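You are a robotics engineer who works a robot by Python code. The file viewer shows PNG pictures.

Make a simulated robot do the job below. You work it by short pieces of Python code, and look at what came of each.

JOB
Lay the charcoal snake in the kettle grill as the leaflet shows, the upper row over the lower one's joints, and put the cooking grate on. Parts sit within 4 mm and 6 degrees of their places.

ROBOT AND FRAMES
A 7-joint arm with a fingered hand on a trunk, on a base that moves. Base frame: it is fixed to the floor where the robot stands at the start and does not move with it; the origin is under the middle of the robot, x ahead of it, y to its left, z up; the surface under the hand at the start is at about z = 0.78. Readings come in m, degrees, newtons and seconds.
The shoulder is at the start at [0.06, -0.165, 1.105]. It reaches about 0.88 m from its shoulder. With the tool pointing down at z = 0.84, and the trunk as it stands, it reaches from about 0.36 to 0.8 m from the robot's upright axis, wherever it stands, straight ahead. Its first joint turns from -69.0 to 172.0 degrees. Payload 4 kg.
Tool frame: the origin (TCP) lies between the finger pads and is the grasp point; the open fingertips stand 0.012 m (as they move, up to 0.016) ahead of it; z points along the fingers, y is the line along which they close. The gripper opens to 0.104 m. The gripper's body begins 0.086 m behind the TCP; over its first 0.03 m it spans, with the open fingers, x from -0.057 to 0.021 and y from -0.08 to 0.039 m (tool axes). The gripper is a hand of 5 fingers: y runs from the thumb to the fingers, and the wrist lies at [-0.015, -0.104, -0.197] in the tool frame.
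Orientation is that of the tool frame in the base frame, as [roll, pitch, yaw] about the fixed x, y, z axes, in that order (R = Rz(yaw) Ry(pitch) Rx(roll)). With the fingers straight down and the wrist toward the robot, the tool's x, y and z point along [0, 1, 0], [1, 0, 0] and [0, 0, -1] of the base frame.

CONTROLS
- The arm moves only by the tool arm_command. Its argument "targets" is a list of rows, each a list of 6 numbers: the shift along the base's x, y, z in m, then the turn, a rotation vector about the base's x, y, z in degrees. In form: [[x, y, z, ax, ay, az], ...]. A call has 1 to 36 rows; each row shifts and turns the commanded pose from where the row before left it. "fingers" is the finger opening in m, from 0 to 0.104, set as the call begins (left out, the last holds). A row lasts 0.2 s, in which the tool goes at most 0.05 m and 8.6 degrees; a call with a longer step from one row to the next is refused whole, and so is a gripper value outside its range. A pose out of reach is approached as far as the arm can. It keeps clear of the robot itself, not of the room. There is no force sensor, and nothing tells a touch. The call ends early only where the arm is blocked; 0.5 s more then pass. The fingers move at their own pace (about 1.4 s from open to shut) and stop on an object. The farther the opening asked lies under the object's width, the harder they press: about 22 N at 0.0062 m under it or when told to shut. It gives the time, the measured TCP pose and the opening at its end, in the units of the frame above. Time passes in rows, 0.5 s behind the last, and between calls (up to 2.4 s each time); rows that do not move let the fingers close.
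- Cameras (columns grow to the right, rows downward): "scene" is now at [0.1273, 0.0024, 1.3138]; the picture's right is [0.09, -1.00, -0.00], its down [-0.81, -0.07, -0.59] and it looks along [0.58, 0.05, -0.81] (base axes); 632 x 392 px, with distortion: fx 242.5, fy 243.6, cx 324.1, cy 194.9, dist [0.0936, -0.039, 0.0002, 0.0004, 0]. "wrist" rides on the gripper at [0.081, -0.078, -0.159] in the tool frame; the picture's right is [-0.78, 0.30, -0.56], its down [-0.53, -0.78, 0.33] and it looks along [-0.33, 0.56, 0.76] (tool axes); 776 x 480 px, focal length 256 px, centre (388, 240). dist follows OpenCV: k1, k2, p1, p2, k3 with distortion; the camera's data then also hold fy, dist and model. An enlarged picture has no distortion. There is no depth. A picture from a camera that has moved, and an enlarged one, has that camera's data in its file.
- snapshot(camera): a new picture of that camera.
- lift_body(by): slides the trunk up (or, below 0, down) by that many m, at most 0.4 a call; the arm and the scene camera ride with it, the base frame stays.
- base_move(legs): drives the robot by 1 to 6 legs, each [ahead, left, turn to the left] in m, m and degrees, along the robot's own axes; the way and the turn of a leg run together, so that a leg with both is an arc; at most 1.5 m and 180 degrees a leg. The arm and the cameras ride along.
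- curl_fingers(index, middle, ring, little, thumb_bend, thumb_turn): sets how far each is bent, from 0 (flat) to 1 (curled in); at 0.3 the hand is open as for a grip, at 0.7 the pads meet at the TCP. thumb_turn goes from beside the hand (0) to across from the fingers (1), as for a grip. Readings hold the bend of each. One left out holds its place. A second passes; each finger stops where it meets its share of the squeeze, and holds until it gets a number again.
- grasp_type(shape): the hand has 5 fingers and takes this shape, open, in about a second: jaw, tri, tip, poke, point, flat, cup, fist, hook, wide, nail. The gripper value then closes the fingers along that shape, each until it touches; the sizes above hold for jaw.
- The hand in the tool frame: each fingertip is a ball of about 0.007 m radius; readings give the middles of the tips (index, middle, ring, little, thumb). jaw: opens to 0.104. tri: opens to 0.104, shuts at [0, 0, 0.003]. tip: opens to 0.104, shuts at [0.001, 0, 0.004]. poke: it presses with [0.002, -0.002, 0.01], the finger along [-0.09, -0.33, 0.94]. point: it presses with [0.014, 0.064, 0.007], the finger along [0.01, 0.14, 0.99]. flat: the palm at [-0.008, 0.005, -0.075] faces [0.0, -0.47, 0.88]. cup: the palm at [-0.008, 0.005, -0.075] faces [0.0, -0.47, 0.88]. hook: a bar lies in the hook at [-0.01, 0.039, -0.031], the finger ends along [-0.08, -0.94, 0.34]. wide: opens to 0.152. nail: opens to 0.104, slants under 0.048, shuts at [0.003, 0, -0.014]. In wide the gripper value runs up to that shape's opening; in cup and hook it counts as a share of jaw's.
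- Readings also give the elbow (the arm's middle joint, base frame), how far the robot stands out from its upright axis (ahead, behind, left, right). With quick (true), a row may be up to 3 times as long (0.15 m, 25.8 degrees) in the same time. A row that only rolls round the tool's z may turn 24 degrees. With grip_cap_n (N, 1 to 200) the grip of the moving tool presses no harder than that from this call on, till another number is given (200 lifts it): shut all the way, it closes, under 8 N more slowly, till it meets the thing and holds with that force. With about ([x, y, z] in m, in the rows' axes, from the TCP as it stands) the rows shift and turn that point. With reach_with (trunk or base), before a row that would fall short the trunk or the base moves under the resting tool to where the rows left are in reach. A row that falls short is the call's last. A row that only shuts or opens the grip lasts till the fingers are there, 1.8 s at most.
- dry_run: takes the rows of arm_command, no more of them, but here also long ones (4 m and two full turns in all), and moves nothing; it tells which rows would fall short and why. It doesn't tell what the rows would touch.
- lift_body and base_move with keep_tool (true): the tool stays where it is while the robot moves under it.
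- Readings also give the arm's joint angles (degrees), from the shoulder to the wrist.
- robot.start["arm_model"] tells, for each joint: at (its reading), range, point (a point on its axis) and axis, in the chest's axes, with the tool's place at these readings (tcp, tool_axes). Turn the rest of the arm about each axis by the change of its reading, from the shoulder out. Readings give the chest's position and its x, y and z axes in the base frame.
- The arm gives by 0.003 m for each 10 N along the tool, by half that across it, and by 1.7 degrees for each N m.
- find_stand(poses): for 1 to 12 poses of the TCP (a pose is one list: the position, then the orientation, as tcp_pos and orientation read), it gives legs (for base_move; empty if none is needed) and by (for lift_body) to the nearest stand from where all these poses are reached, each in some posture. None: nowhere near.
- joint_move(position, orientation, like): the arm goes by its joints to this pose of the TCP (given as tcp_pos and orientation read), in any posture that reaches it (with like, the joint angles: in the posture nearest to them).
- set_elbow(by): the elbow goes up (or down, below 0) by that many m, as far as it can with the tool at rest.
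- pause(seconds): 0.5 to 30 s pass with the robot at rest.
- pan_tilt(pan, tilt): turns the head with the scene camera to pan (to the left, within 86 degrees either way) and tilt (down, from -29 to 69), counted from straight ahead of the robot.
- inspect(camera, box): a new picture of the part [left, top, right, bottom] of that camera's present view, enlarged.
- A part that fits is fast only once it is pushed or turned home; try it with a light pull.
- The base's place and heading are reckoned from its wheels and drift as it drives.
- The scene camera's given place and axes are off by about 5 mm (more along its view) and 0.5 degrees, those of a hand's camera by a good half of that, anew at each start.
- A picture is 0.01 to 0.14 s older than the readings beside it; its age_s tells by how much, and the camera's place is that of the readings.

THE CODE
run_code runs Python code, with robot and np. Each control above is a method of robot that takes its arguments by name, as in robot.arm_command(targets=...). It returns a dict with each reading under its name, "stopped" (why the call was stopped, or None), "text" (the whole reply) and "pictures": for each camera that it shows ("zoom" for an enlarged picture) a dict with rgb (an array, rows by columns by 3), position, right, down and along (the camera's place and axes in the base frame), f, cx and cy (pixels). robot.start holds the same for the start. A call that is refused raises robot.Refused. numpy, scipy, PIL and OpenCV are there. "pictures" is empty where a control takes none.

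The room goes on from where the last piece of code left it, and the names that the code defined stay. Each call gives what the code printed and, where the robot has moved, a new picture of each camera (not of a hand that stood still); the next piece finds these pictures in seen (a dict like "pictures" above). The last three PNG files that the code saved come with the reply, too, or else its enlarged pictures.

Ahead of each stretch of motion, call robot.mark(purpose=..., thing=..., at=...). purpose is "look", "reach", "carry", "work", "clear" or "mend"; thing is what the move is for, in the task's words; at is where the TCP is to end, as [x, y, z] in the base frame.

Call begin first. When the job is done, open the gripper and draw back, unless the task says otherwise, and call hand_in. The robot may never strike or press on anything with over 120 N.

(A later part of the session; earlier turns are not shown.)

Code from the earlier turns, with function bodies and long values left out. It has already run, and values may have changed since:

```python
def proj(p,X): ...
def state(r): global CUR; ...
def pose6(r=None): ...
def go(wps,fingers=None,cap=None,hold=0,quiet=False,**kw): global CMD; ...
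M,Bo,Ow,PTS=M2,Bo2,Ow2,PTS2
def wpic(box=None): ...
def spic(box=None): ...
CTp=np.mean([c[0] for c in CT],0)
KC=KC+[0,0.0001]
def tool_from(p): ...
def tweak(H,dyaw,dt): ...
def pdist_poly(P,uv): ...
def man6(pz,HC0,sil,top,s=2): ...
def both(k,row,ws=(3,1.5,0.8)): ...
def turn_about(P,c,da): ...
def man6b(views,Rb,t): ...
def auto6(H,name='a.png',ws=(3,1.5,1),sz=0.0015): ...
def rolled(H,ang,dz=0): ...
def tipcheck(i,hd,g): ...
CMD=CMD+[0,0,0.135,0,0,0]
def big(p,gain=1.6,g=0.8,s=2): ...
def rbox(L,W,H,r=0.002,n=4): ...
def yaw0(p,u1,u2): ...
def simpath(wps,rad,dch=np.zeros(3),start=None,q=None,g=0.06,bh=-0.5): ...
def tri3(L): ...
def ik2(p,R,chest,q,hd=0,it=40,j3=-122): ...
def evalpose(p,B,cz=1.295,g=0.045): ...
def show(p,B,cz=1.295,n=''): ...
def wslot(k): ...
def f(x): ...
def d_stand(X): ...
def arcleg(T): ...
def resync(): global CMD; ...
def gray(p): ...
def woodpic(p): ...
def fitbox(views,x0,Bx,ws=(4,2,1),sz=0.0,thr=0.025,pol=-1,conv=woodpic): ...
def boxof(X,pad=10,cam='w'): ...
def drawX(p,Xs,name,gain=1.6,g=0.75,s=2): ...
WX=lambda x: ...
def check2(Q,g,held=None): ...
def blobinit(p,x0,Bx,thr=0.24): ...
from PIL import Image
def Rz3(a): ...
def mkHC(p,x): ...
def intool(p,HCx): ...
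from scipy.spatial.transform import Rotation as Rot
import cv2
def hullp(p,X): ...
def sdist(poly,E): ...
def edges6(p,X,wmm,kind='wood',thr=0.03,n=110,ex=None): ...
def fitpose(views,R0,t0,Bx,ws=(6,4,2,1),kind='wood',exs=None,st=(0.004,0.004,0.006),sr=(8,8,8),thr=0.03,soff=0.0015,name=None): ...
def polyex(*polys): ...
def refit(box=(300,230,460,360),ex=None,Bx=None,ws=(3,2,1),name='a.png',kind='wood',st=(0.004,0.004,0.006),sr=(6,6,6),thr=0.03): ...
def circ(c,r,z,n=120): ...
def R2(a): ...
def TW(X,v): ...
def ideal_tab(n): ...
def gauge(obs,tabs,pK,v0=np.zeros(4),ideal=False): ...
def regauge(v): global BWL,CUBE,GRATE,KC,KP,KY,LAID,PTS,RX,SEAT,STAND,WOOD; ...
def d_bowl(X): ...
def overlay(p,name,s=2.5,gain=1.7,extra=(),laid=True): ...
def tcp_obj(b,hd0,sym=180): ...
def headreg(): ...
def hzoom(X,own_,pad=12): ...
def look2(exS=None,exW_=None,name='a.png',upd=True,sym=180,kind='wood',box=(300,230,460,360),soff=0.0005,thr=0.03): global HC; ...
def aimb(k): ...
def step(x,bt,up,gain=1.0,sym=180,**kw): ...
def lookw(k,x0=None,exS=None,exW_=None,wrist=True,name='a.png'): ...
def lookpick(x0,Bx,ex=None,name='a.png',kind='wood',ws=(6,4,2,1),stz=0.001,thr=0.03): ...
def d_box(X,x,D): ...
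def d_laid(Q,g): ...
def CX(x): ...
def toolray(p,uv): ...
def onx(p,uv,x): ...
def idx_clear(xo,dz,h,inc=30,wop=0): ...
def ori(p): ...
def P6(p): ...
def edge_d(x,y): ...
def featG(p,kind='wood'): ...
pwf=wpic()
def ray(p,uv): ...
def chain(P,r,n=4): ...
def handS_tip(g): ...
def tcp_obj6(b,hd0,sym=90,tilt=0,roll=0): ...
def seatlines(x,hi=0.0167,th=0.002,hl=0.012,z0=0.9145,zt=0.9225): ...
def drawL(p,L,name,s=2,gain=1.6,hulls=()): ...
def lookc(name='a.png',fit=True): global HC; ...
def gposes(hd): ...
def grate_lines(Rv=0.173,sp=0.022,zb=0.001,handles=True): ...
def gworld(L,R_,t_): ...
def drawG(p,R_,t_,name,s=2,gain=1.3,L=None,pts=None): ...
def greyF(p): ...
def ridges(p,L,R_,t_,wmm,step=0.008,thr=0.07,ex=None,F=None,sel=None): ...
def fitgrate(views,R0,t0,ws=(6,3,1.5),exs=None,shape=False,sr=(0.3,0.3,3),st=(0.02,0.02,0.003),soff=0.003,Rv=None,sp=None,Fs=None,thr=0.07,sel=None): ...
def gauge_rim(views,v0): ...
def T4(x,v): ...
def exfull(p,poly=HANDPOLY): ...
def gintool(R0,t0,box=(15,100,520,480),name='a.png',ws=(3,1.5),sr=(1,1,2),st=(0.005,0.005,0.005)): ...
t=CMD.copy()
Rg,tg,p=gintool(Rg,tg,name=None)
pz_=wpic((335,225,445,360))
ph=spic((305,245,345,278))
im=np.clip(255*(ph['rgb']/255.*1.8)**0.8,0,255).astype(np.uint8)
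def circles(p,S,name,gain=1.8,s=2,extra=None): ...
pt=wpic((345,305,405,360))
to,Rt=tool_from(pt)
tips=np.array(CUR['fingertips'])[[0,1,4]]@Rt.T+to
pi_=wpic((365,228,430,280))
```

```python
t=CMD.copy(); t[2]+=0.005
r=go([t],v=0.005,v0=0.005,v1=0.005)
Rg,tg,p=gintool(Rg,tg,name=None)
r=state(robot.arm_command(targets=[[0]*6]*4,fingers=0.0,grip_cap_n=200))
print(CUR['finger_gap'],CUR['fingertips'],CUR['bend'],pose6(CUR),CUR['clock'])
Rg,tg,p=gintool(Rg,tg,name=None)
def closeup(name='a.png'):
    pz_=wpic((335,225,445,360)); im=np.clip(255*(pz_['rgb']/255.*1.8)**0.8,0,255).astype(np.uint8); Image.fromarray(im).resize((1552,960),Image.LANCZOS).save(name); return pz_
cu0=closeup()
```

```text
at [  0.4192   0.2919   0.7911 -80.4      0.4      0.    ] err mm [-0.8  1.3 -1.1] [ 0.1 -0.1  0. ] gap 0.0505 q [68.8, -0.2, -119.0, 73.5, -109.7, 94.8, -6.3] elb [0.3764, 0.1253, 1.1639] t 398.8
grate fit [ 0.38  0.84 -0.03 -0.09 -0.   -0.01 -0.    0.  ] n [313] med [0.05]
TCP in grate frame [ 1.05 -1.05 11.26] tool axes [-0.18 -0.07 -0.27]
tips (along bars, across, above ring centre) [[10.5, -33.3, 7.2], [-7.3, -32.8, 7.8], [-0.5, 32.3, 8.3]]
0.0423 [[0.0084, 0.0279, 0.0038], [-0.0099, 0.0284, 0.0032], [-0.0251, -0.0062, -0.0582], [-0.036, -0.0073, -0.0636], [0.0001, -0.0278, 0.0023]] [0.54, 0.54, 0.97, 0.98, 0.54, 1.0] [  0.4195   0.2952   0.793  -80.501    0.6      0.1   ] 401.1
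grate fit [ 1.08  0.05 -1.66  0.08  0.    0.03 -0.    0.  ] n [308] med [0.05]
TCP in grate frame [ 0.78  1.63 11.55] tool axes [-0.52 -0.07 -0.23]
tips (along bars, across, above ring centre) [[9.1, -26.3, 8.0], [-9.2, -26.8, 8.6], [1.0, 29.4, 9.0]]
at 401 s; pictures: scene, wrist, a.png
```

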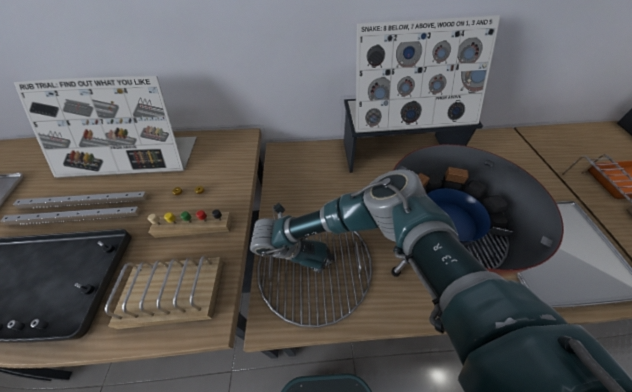

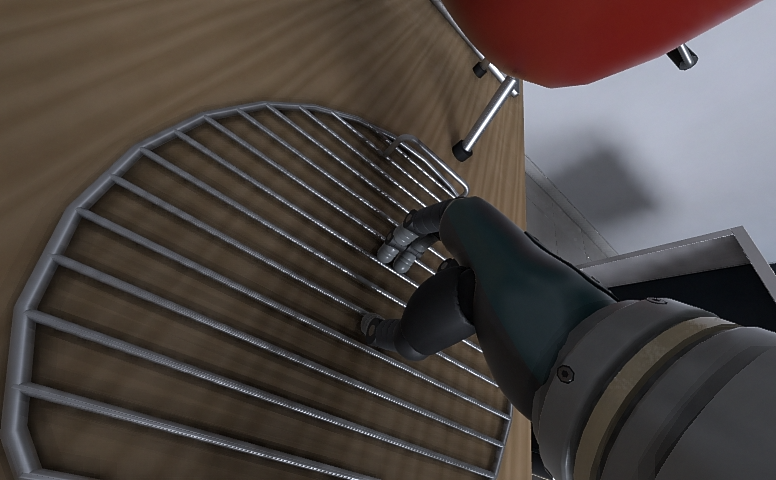

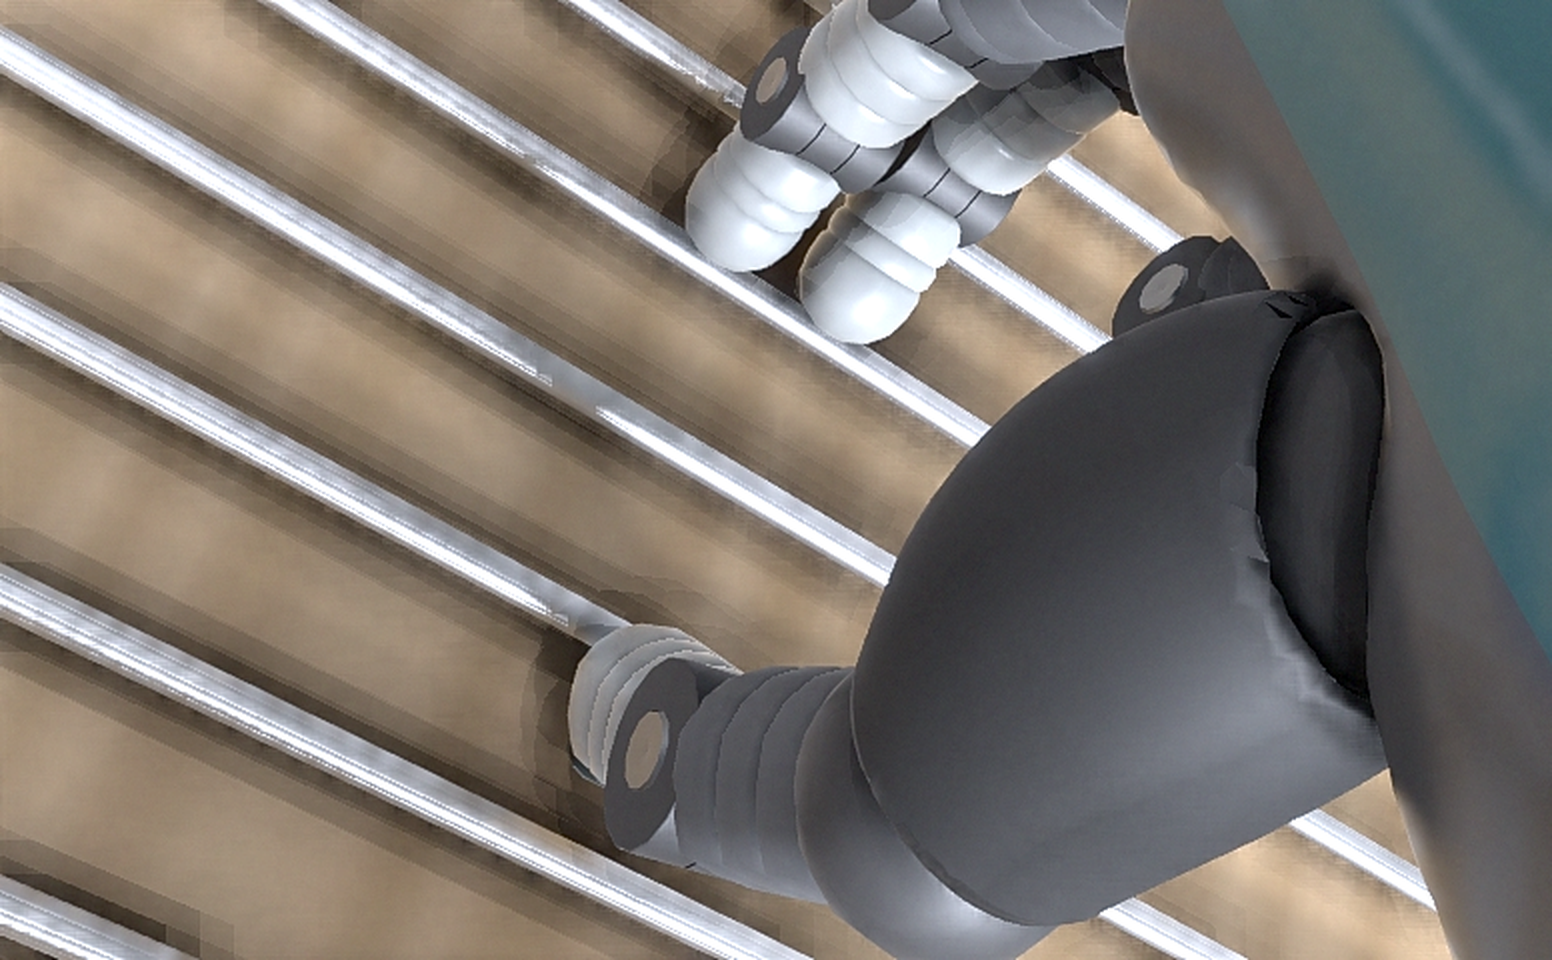

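```python
robot.mark(purpose='carry',thing='cooking grate onto the kettle',at=[float(KC[0]),float(KC[1]),1.032])
R0g,t0g=Rg.copy(),tg.copy()
t=CMD.copy(); t[2]+=0.012
r=go([t],v=0.003,v0=0.002,v1=0.003)
print(CUR['finger_gap'],CUR['fingertips'],CUR['bend'])
cu1=closeup()
for dz in (0.0,0.008):
    try:
        R_,t_,p=gintool(R0g,t0g+[0,0,dz],name=None,ws=(5,3,1.5),sr=(3,3,2),st=(0.003,0.003,0.01)); print(t_)
    except Exception as e: print(e)
```

```text
at [  0.4203   0.2911   0.8027 -80.7      1.1     -0.    ] err mm [ 0.3  0.5 -1.5] [-0.2  0.6 -0. ] gap 0.0253 q [70.0, 0.1, -118.7, 75.2, -109.0, 96.2, -5.7] elb [0.3789, 0.1252, 1.1704] t 402.6
0.0253 [[0.0091, 0.0201, 0.004], [-0.0088, 0.0218, 0.0041], [-0.0247, -0.0062, -0.0558], [-0.037, -0.0082, -0.0619], [0.0003, -0.018, 0.0033]] [0.6, 0.6, 0.96, 0.96, 0.62, 1.0]
grate fit [-1.83  0.84  1.13 -0.03  0.04  0.03 -0.    0.  ] n [319] med [0.05]
TCP in grate frame [ 0.84 -1.99 21.96] tool axes [-0.83  0.   -0.31]
tips (along bars, across, above ring centre) [[9.8, -22.2, 18.3], [-8.1, -23.8, 18.2], [1.2, 16.0, 18.4]]
[0.4183 0.2945 0.7805]
grate fit [-1.84  0.84 -6.87 -0.01  0.03  0.03 -0.    0.  ] n [321] med [0.05]
TCP in grate frame [ 0.85 -1.99 21.96] tool axes [-0.85  0.01 -0.31]
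tips (along bars, across, above ring centre) [[9.8, -22.2, 18.3], [-8.1, -23.8, 18.2], [1.2, 16.0, 18.4]]
[0.4183 0.2945 0.7805]
at 403 s; pictures: scene, wrist, a.png
```

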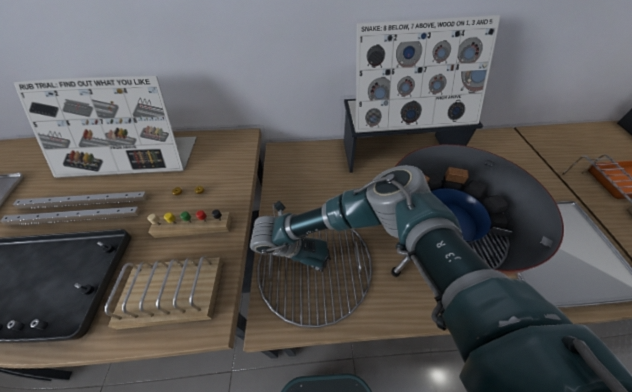

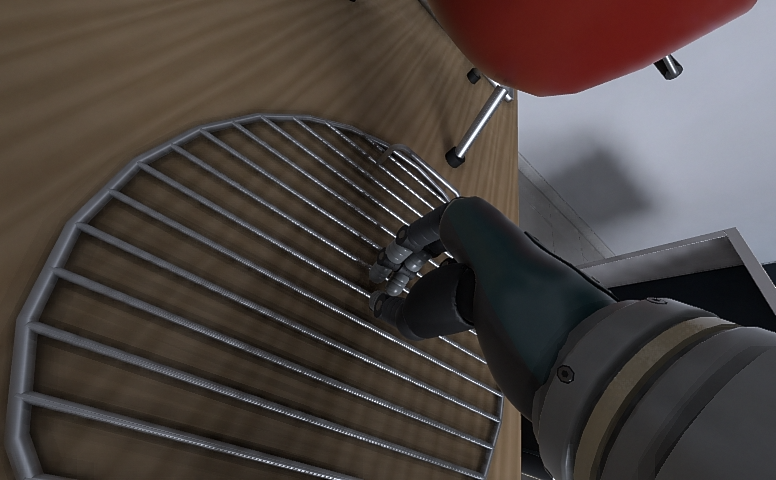

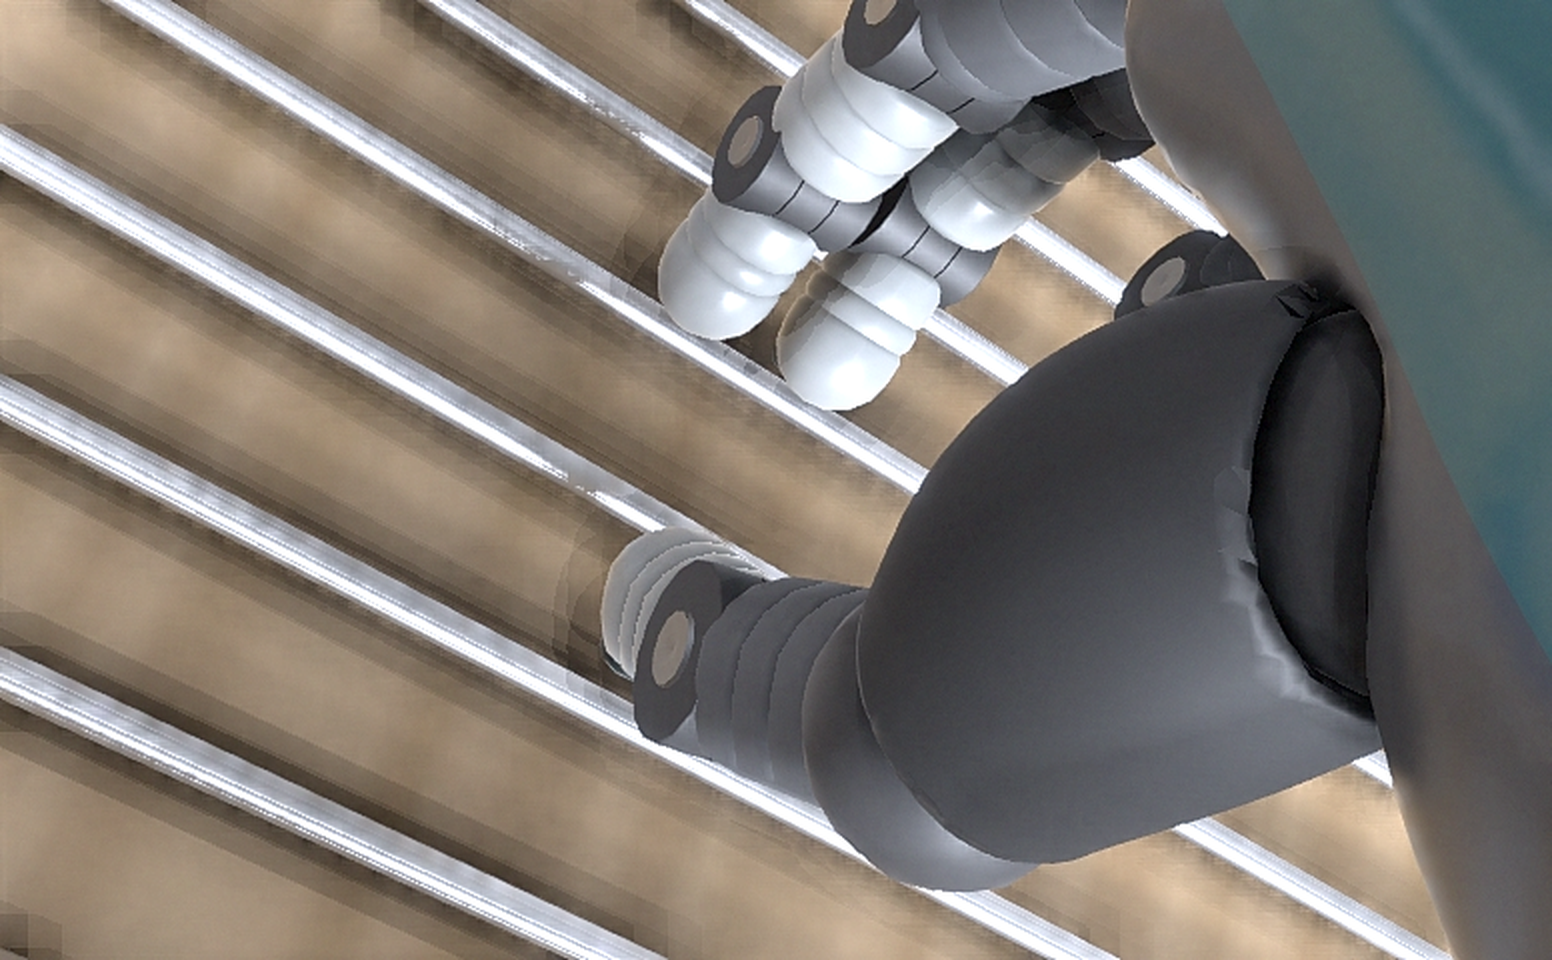

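```python
to,Rt=tool_from(pwf)
T_=np.array([[-0.0001,0.0584,0.0021],[0.0,-0.0593,0.0016]])@Rt.T+to
uv=proj(pwf,T_); print(uv)
ims=[]
for c,u,rad in zip(T_,uv,(0.007,0.008)):
    x0,y0=int(u[0])-24,int(u[1])-24; s=16
    im=pwf['rgb'][y0:y0+48,x0:x0+48]; im=np.clip(255*(im/255.*2)**0.75,0,255).astype(np.uint8); im=cv2.resize(im,None,fx=s,fy=s,interpolation=cv2.INTER_CUBIC)
    d=c-pwf['position']; d/=np.linalg.norm(d); e1=np.cross(d,[0,0,1]); e1/=np.linalg.norm(e1); e2=np.cross(d,e1)
    a=np.linspace(0,2*np.pi,60); X=c+rad*(np.cos(a)[:,None]*e1+np.sin(a)[:,None]*e2)
    cv2.polylines(im,[np.round(((proj(pwf,X)-[x0,y0]+.5)*s-.5)*16).astype(np.int32)],True,(0,255,0),1,cv2.LINE_AA,4); ims.append(im)
Image.fromarray(np.hstack(ims)).save('a.png')
print(M, CTp)
```

```text
[[404.3933 231.3747]
 [356.2626 372.1078]]
{'w': array([-0.0016, -0.0005, -0.0022,  0.0015,  0.    ,  0.0006]), 's': array([ 0.0011, -0.0011,  0.0032,  0.0081, -0.0061,  0.0057])} [ 0.0808 -0.0775 -0.1596]
at 403 s; pictures: a.png
```

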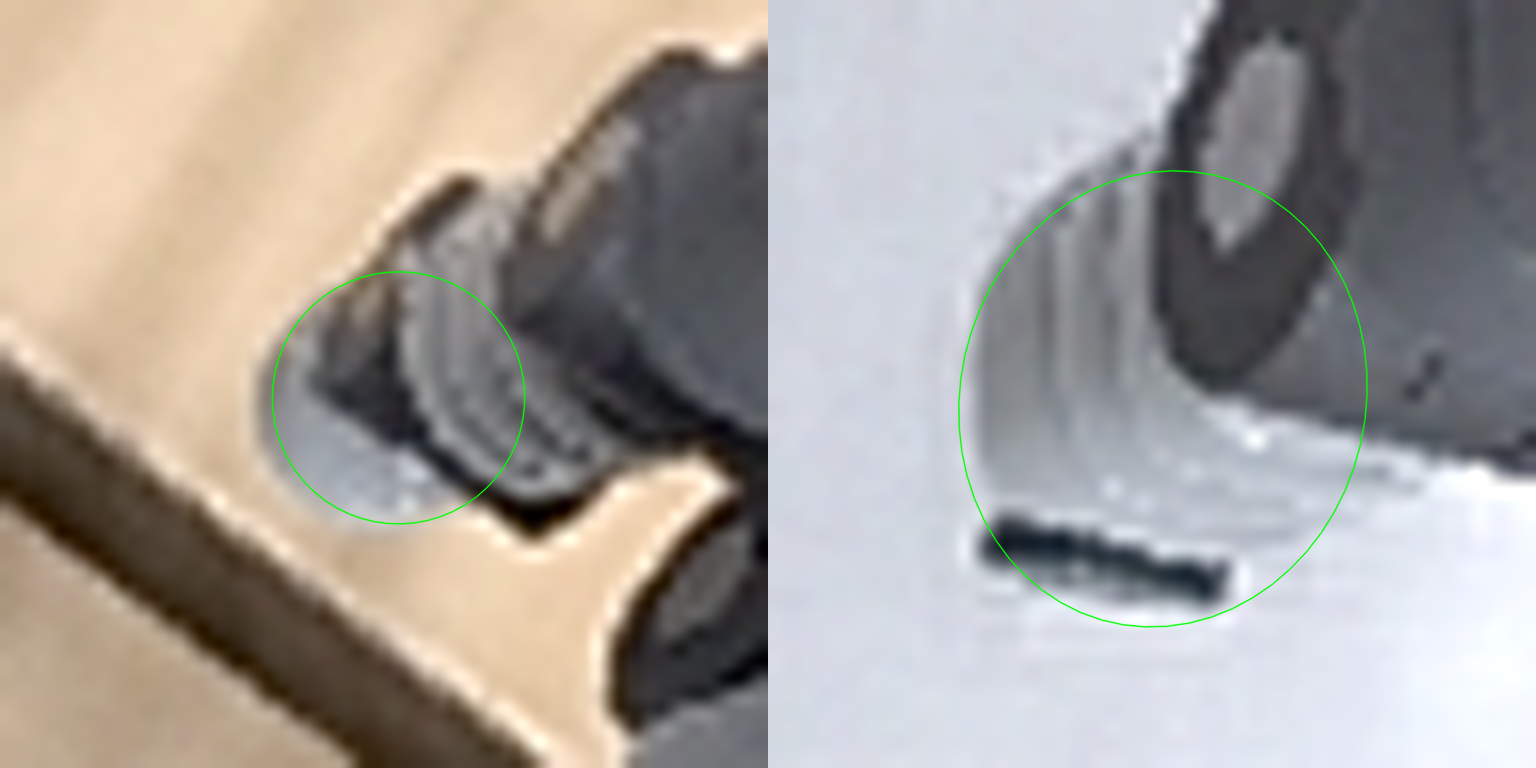

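```python
robot.mark(purpose='mend',thing='cooking grate: grip anew with the nail pinch after the round tips slid off',at=[0.419,0.294,0.775])
r=state(robot.grasp_type(shape='nail')); print(r['text'])
r=state(robot.arm_command(targets=[[0]*6],fingers=0.036)); print(CUR['finger_gap'],CUR['fingertips'],CUR['bend'])
cu2=closeup()
ph=spic((300,235,345,275))
im=np.clip(255*(ph['rgb']/255.*1.8)**0.8,0,255).astype(np.uint8); Image.fromarray(im).resize((1580,972),Image.LANCZOS).save('b.png')
```

```text
clock: 404.4
tcp_pos: [0.4202, 0.2914, 0.8025]
orientation: [178.9, 0.0, 9.3]
finger_gap: 0.0948
shape: nail
bend: [0.32, 0.92, 0.95, 0.96, 0.33, 0.97]
fingertips: [[0.0008, 0.0563, 0.003], [-0.0089, -0.0049, -0.0449], [-0.0247, -0.0062, -0.0558], [-0.037, -0.0082, -0.0619], [-0.0003, -0.0558, 0.003]]
joint angles: [69.9, 0.1, -118.7, 75.2, -109.0, 96.2, -5.7]
elbow: [0.3789, 0.1252, 1.1704]
trunk travel left (down, up): [-0.792, 0.118]
robot x, y, heading: [-0.0174, 0.218, 8.1]
stands out: [0.468, 0.24, 0.24, 0.24]
chest position: [-0.0123, 0.217, 1.2975]
chest axes: [[0.9896, 0.1437, -0.0027], [-0.1437, 0.9896, 0.0008], [0.0028, -0.0004, 1.0]]
head pan, tilt: [-3.0, 51.9]
0.0341 [[0.0021, 0.0226, -0.0145], [-0.0085, -0.0028, -0.0477], [-0.0247, -0.0062, -0.0558], [-0.0362, -0.008, -0.0615], [0.0014, -0.0253, -0.0158]] [0.7, 0.93, 0.95, 0.96, 0.48, 1.0]
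at 406 s; pictures: scene, wrist, a.png, b.png
```

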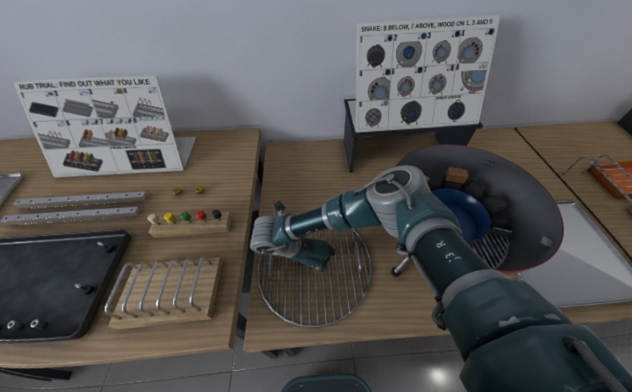

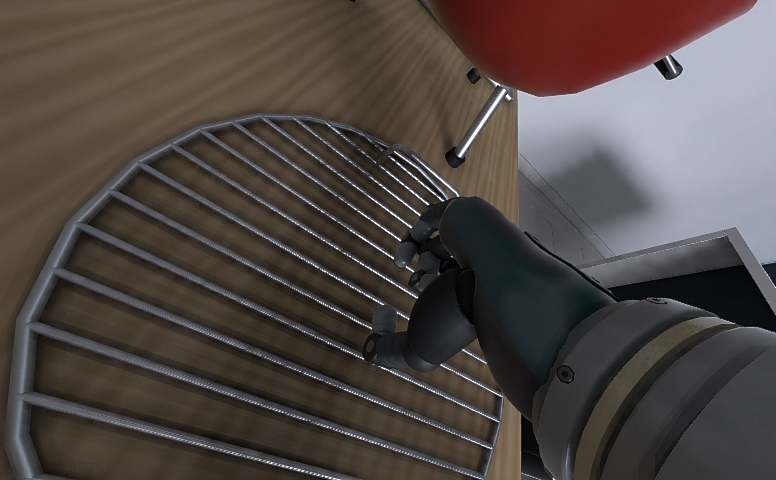

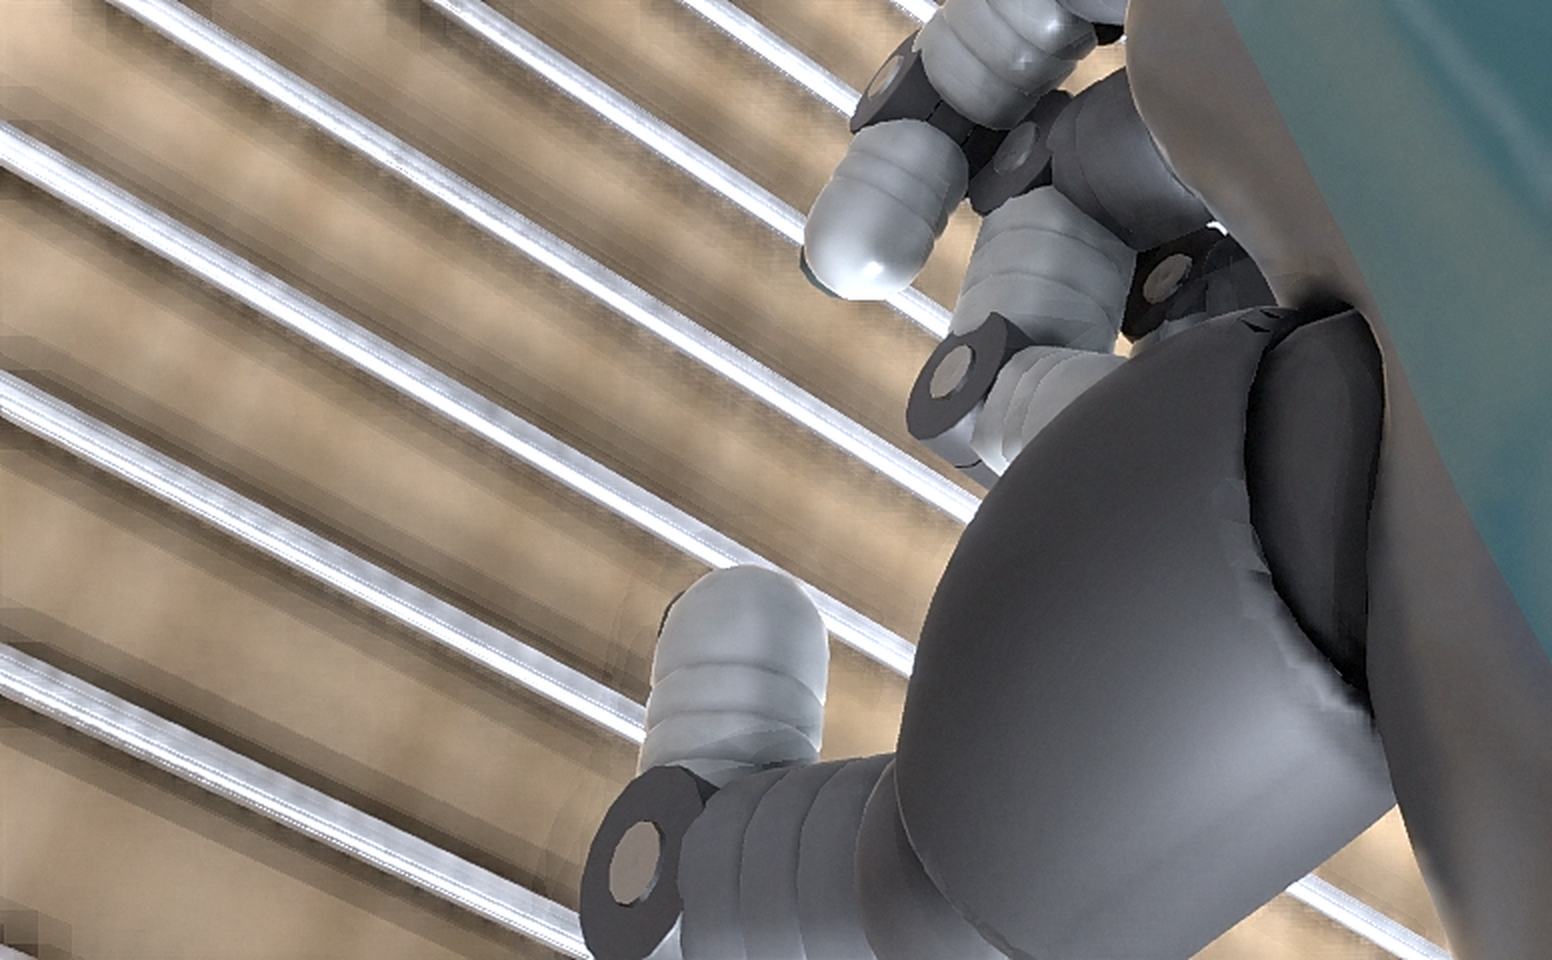

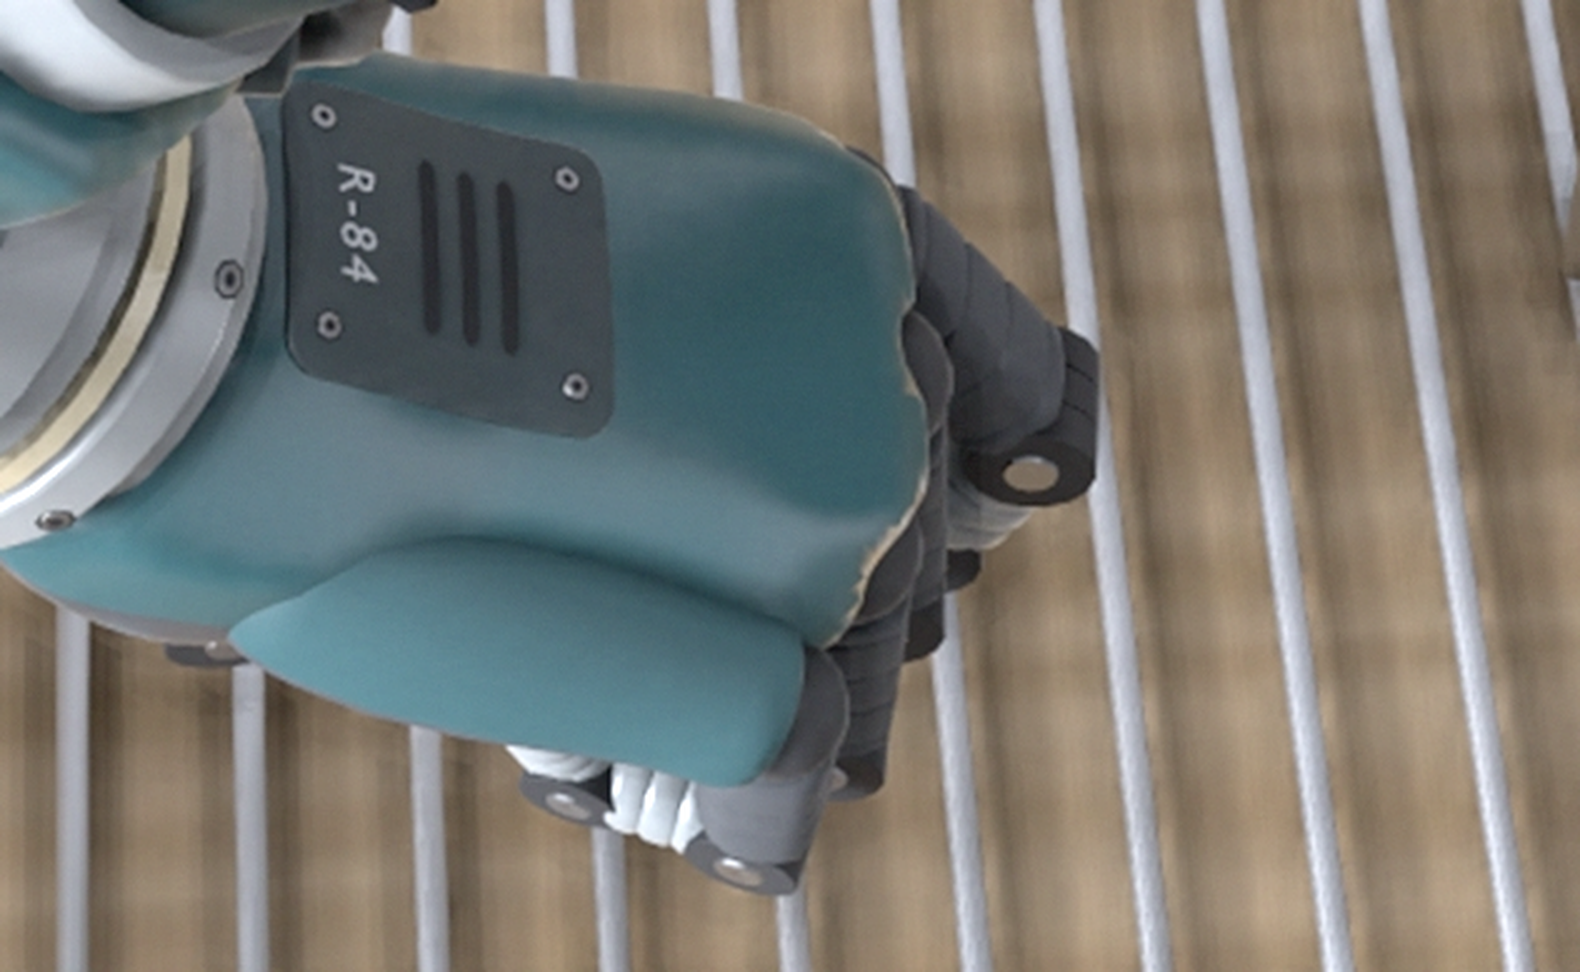

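```python
def toolray2(p,uv):
    o,d=toolray(p,uv); return o-0.0027*np.r_[-0.42,0.40,0.815],d
def onx2(p,uv,x):
    o,d=toolray2(p,uv); return o+d*(x-o[0])/d[0]
print('thumb IP',onx2(cu2,(317,431),0.0105)*1e3,'index DIP',onx2(cu2,(442.5,37.5),0.0125)*1e3)
print('thumb tip',onx2(cu2,(370,324),0.001)*1e3,'index tip',onx2(cu2,(434,118),0.002)*1e3)
print('earlier tri thumb IP',onx2(cu0,(324,375),0.0095)*1e3,'index DIP',onx2(cu0,(385.5,40),0.0175)*1e3)
pa=wpic((385,235,425,275)); pb=wpic((365,297,405,337))
ims=[np.clip(255*(p_['rgb']/255.*2)**0.75,0,255).astype(np.uint8)[:,100:676] for p_ in (pa,pb)]
Image.fromarray(np.hstack(ims)).resize((1728,720),Image.LANCZOS).save('a.png')
```

```text
thumb IP [ 10.5    -48.3009 -24.7088] index DIP [ 12.5     32.5527 -26.1923]
thumb tip [  1.     -24.2574 -13.5232] index tip [  2.      22.5633 -14.3923]
earlier tri thumb IP [  9.5    -38.1734 -18.7887] index DIP [ 17.5     35.4897 -10.3183]
at 406 s; pictures: a.png
```

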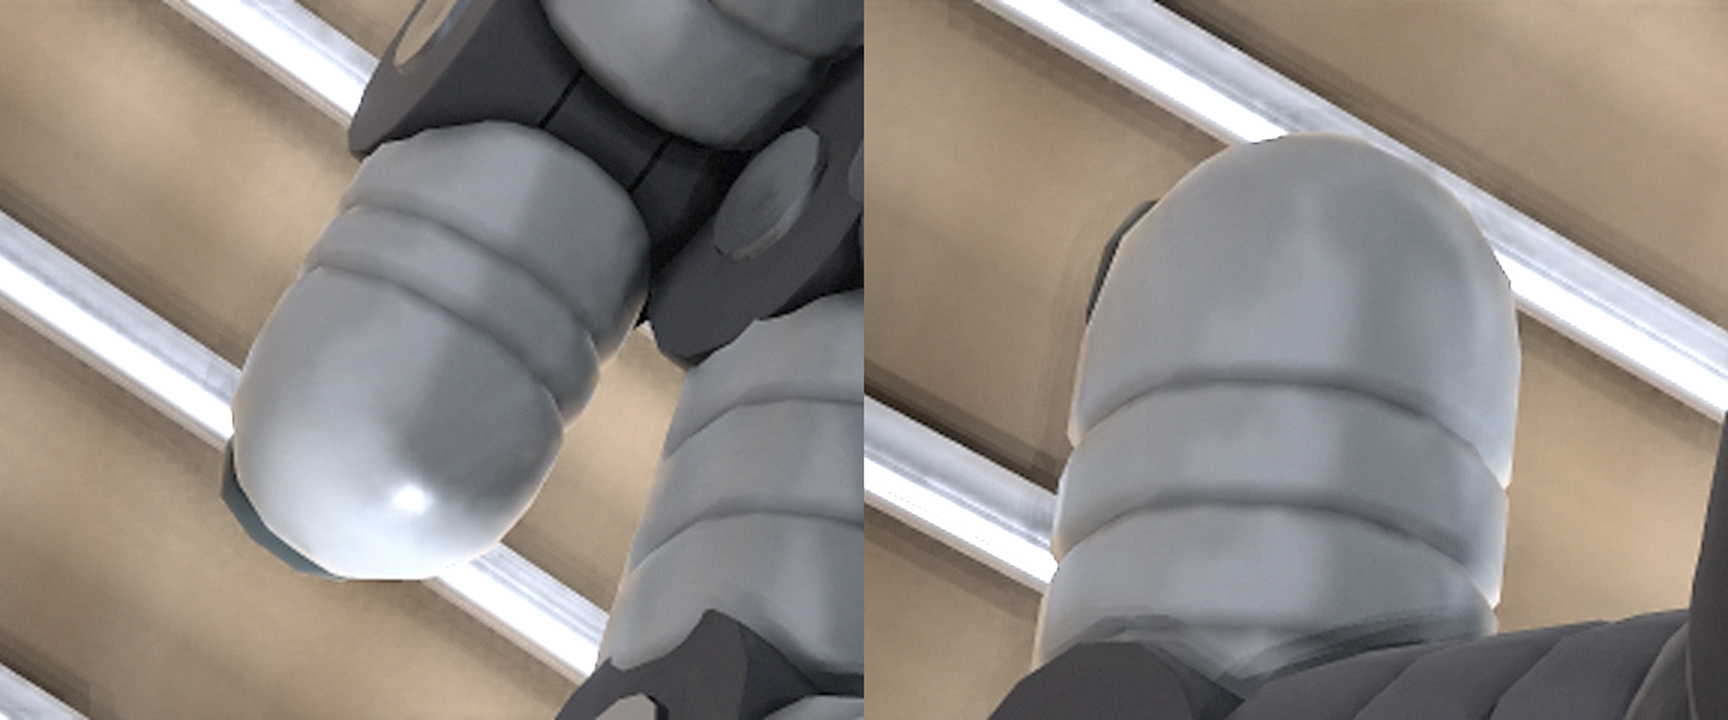

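```python
for xx in (0.004,0.006,0.008):
    print(xx,'index nail corner',np.round(onx2(pa,(224/1.5+100,493/1.5),xx)*1e3,1),'back',np.round(onx2(pa,(228/1.5+100,445/1.5),xx)*1e3,1),'| thumb nail',np.round(onx2(pb,((1150-864)/1.5+100,203/1.5),xx)*1e3,1),np.round(onx2(pb,((1088-864)/1.5+100,320/1.5),xx)*1e3,1))
for xx in (-0.002,0,0.002): print(xx,'index front edge',np.round(onx2(pa,(335/1.5+100,578/1.5),xx)*1e3,1))
print('ball centres',np.round(onx2(pa,(385/1.5+100,425/1.5),0.002)*1e3,1),np.round(onx2(pb,((1305-864)/1.5+100,345/1.5),0.001)*1e3,1))
# thumb nail seen from behind at full opening
for uv in ((356.26-24+(985-768)/16,372.1-24+545/16),(356.26-24+(1225-768)/16,372.1-24+585/16)):
    for zz in (0.002,0.005,0.008):
        o,d=toolray2(pwf,(uv[0]-0.26,uv[1]-0.1)); print(np.round((o+d*(zz-o[2])/d[2])*1e3,1),end=' ')
    print()
print(robot.start['text'][:1500])
```

```text
0.004 index nail corner [ 4.  20.3 -5.4] back [ 4.  23.3 -4.3] | thumb nail [  4.  -18.7  -4.3] [  4.  -23.4  -2.6]
0.006 index nail corner [ 6.  17.8 -9.4] back [ 6.  20.7 -8.2] | thumb nail [  6.  -20.2  -8.3] [  6.  -24.8  -6.6]
0.008 index nail corner [  8.   15.3 -13.3] back [  8.   18.1 -12.2] | thumb nail [  8.  -21.7 -12.2] [  8.  -26.2 -10.6]
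-0.002 index front edge [-2.  19.1 -6.5]
0 index front edge [  0.   16.8 -10.1]
0.002 index front edge [  2.   14.5 -13.7]
ball centres [  2.   22.4 -13.8] [  1.  -24.4 -14.3]
[  4.6 -67.5   2. ] [  3.1 -67.3   5. ] [  1.7 -67.1   8. ] 
[ -6.  -65.6   2. ] [ -7.6 -65.3   5. ] [ -9.3 -65.    8. ] 
clock: 0.0
tcp_pos: [0.4269, -0.2403, 1.2031]
orientation: [-179.9, -0.2, 90.0]
finger_gap: 0.1035
shape: jaw
bend: [0.3, 0.3, 0.3, 0.3, 0.3, 0.97]
fingertips: [[0.0061, 0.058, 0.0033], [-0.011, 0.0591, 0.0042], [-0.0277, 0.0588, 0.0002], [-0.0433, 0.0564, -0.0191], [0.0005, -0.0592, 0.002]]
joint angles: [105.3, 59.6, -47.8, 111.6, -92.2, 115.4, -132.6]
elbow: [0.2364, -0.4502, 1.1669]
trunk travel left (down, up): [-0.6, 0.31]
robot x, y, heading: [0.0033, -0.0002, -0.1]
stands out: [0.504, 0.24, 0.24, 0.534]
chest position: [0.0026, -0.0049, 1.1053]
chest axes: [[1.0, 0.0, -0.0019], [0.0, 1.0, 0.0032], [0.0019, -0.0032, 1.0]]
head pan, tilt: [5.0, 54.1]
at 406 s; pictures: none, as the robot has not moved
```

```python
r=state(robot.arm_command(targets=[[0]*6],fingers=0.008)); print(CUR['finger_gap'],CUR['fingertips'],CUR['bend'])
cu3=closeup()
pa=wpic((370,252,420,318)); Image.fromarray(np.clip(255*(pa['rgb']/255.*2)**0.75,0,255).astype(np.uint8)).resize((1552,960),Image.LANCZOS).save('b.png')
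```

```text
0.0068 [[0.0036, 0.0109, -0.0127], [-0.009, -0.0041, -0.0458], [-0.0247, -0.0062, -0.0558], [-0.0362, -0.008, -0.0615], [0.0029, -0.0106, -0.0156]] [0.74, 0.93, 0.95, 0.96, 0.5, 1.0]
at 408 s; pictures: scene, wrist, a.png, b.png
```

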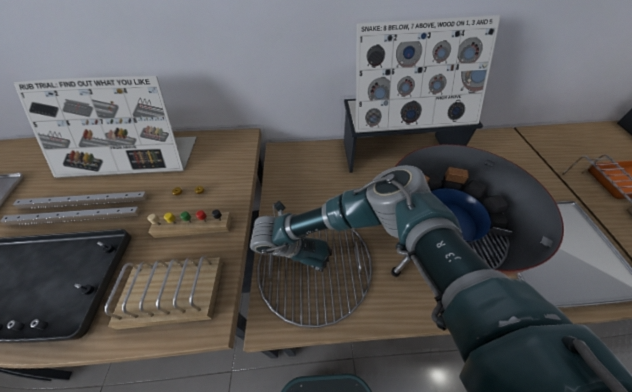

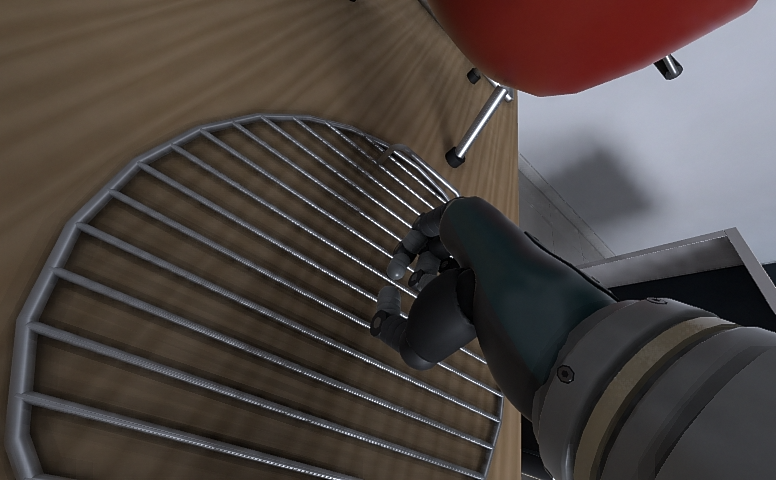

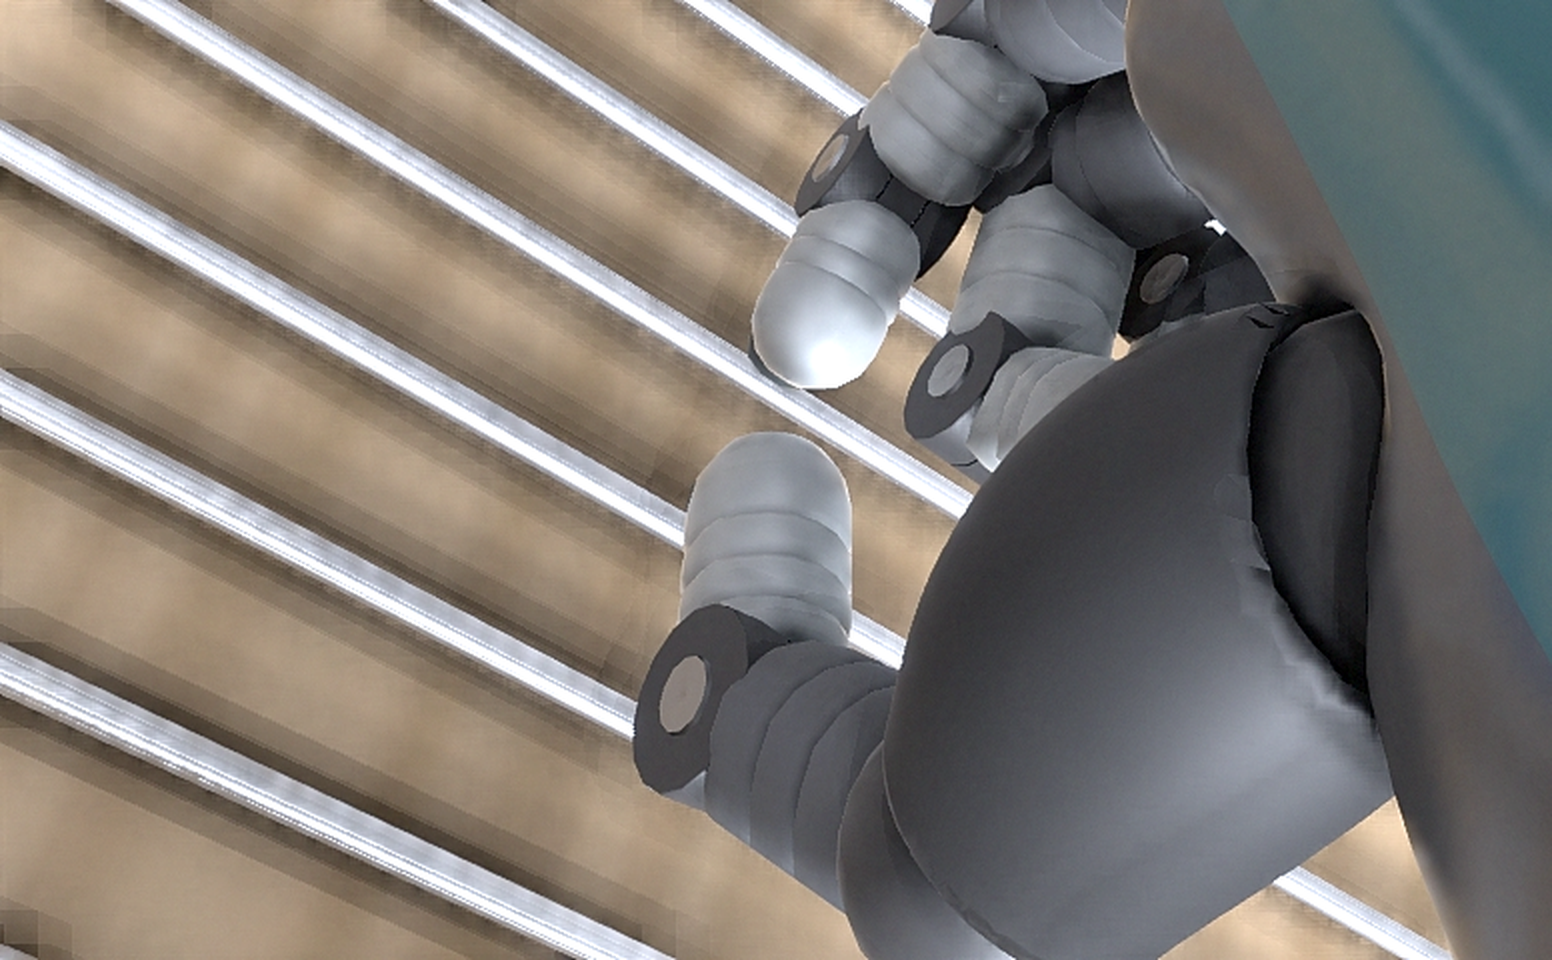

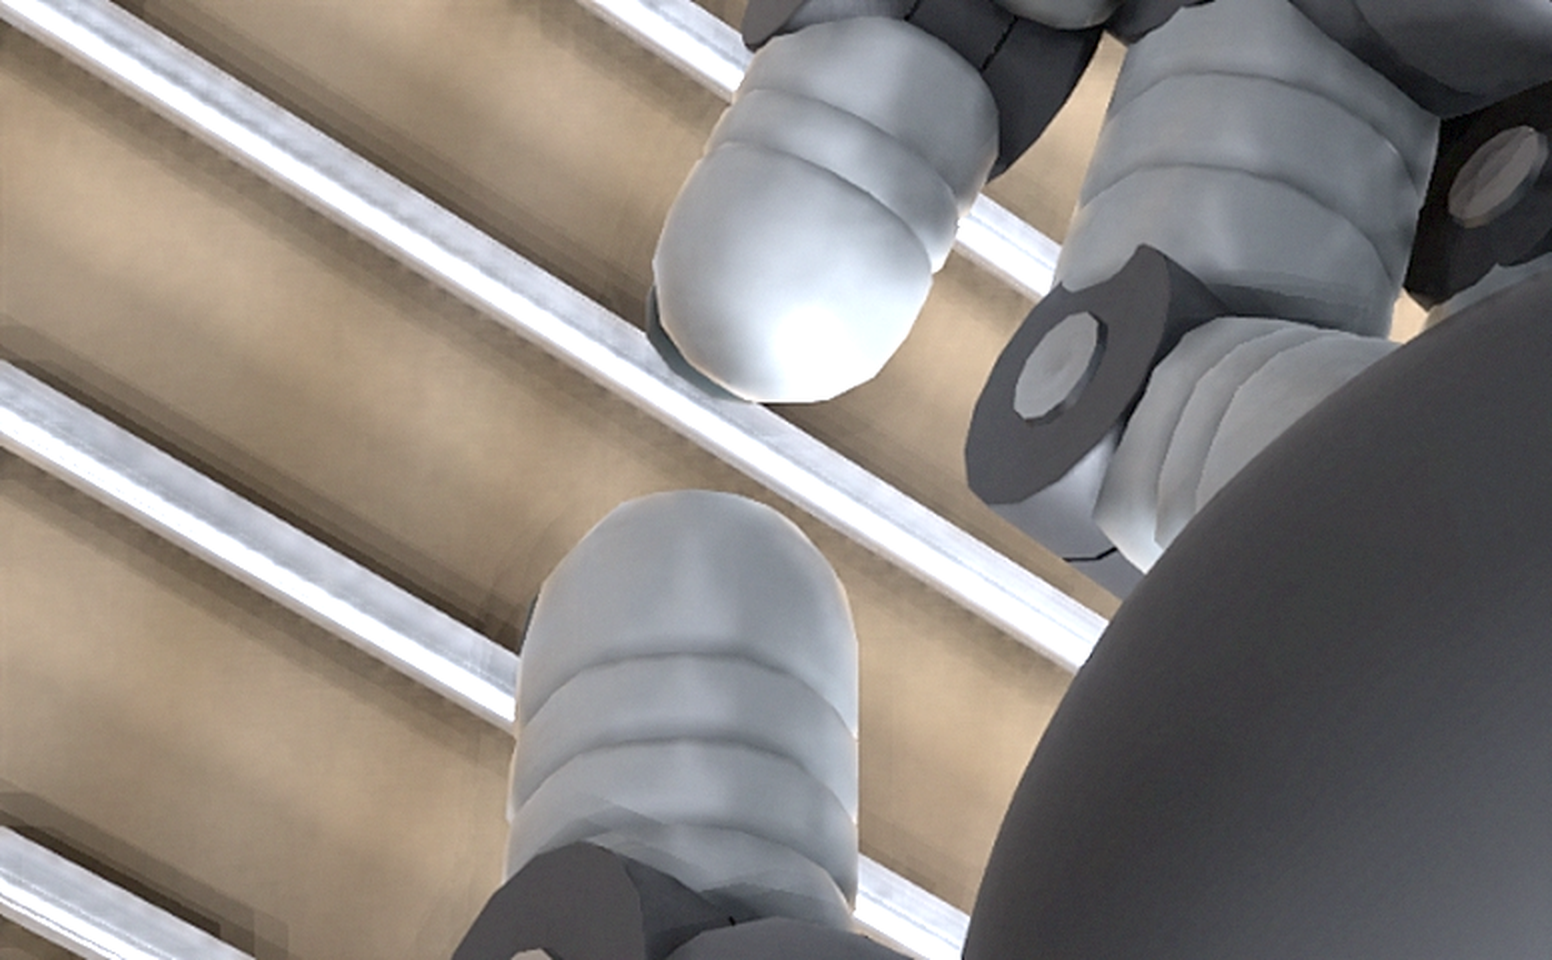

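```python
print('thumb IP',np.round(onx2(cu3,(342,347),0.012)*1e3,1),'index DIP',np.round(onx2(cu3,(414.5,78),0.0135)*1e3,1))
for xx in (0.002,0.003,0.004):
    print(xx,'index ball',np.round(onx2(pa,(792/2,272/2),xx)*1e3,1),'thumb ball',np.round(onx2(pa,(692/2,655/2),xx)*1e3,1))
def gint2(R0,t0,box=(15,100,520,480),ws=(3,1.5),sr=(1,1,2),st=(0.005,0.005,0.005),name=None,**kw):
    p=wpic(box); R_,t_,v=fitgrate([p],R0,t0,ws=ws,exs=[exfull(p,NPOLY)],sr=sr,st=st,**kw)
    to,Rt=tool_from(p); to=to+Rt@(0.0027*np.r_[-0.42,0.40,0.815]); tips=np.array(CUR['fingertips'])[[0,4]]@Rt.T+to
    print('TCP in grate frame',np.round(R_.T@(to-t_)*1e3,2),'tool axes',np.round(np.degrees(Rot.from_matrix(R_.T@Rt@np.array([[1,0,0],[0,-1,0],[0,0,-1.]])).as_rotvec()),2))
    print('index, thumb (along, across, above ring centre)',np.round((tips-t_)@R_*1e3,1).tolist(),'centre',np.round(t_,4),'tilt',np.round(np.degrees(R_[:2,2]),2))
    if name: drawG(p,R_,t_,name)
    return R_,t_,p
NPOLY=[(372,300),(382,262),(395,230),(420,205),(450,192),(485,195),(776,300),(776,480),(520,480),(520,420),(475,345),(430,378),(362,345)]
Rg,tg,p=gint2(R_,t_,name='a.png')
```

```text
thumb IP [ 12.  -34.9 -26.5] index DIP [ 13.5  22.8 -22.1]
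0.002 index ball [  2.   12.3 -10.2] thumb ball [  2.  -10.4 -12.8]
0.003 index ball [  3.   11.2 -12.1] thumb ball [  3.  -11.2 -14.6]
0.004 index ball [  4.   10.1 -13.9] thumb ball [  4.  -12.1 -16.4]
grate fit [-0.01  0.02 -0.07  0.01  0.01 -0.01  0.   -0.  ] n [327] med [0.05]
TCP in grate frame [-0.26 -3.11 19.73] tool axes [-0.85 -0.   -0.3 ]
index, thumb (along, across, above ring centre) [[3.3, -13.8, 32.6], [2.7, 7.7, 35.2]] centre [0.4183 0.2945 0.7804] tilt [-0.02  0.01]
at 408 s; pictures: a.png
```

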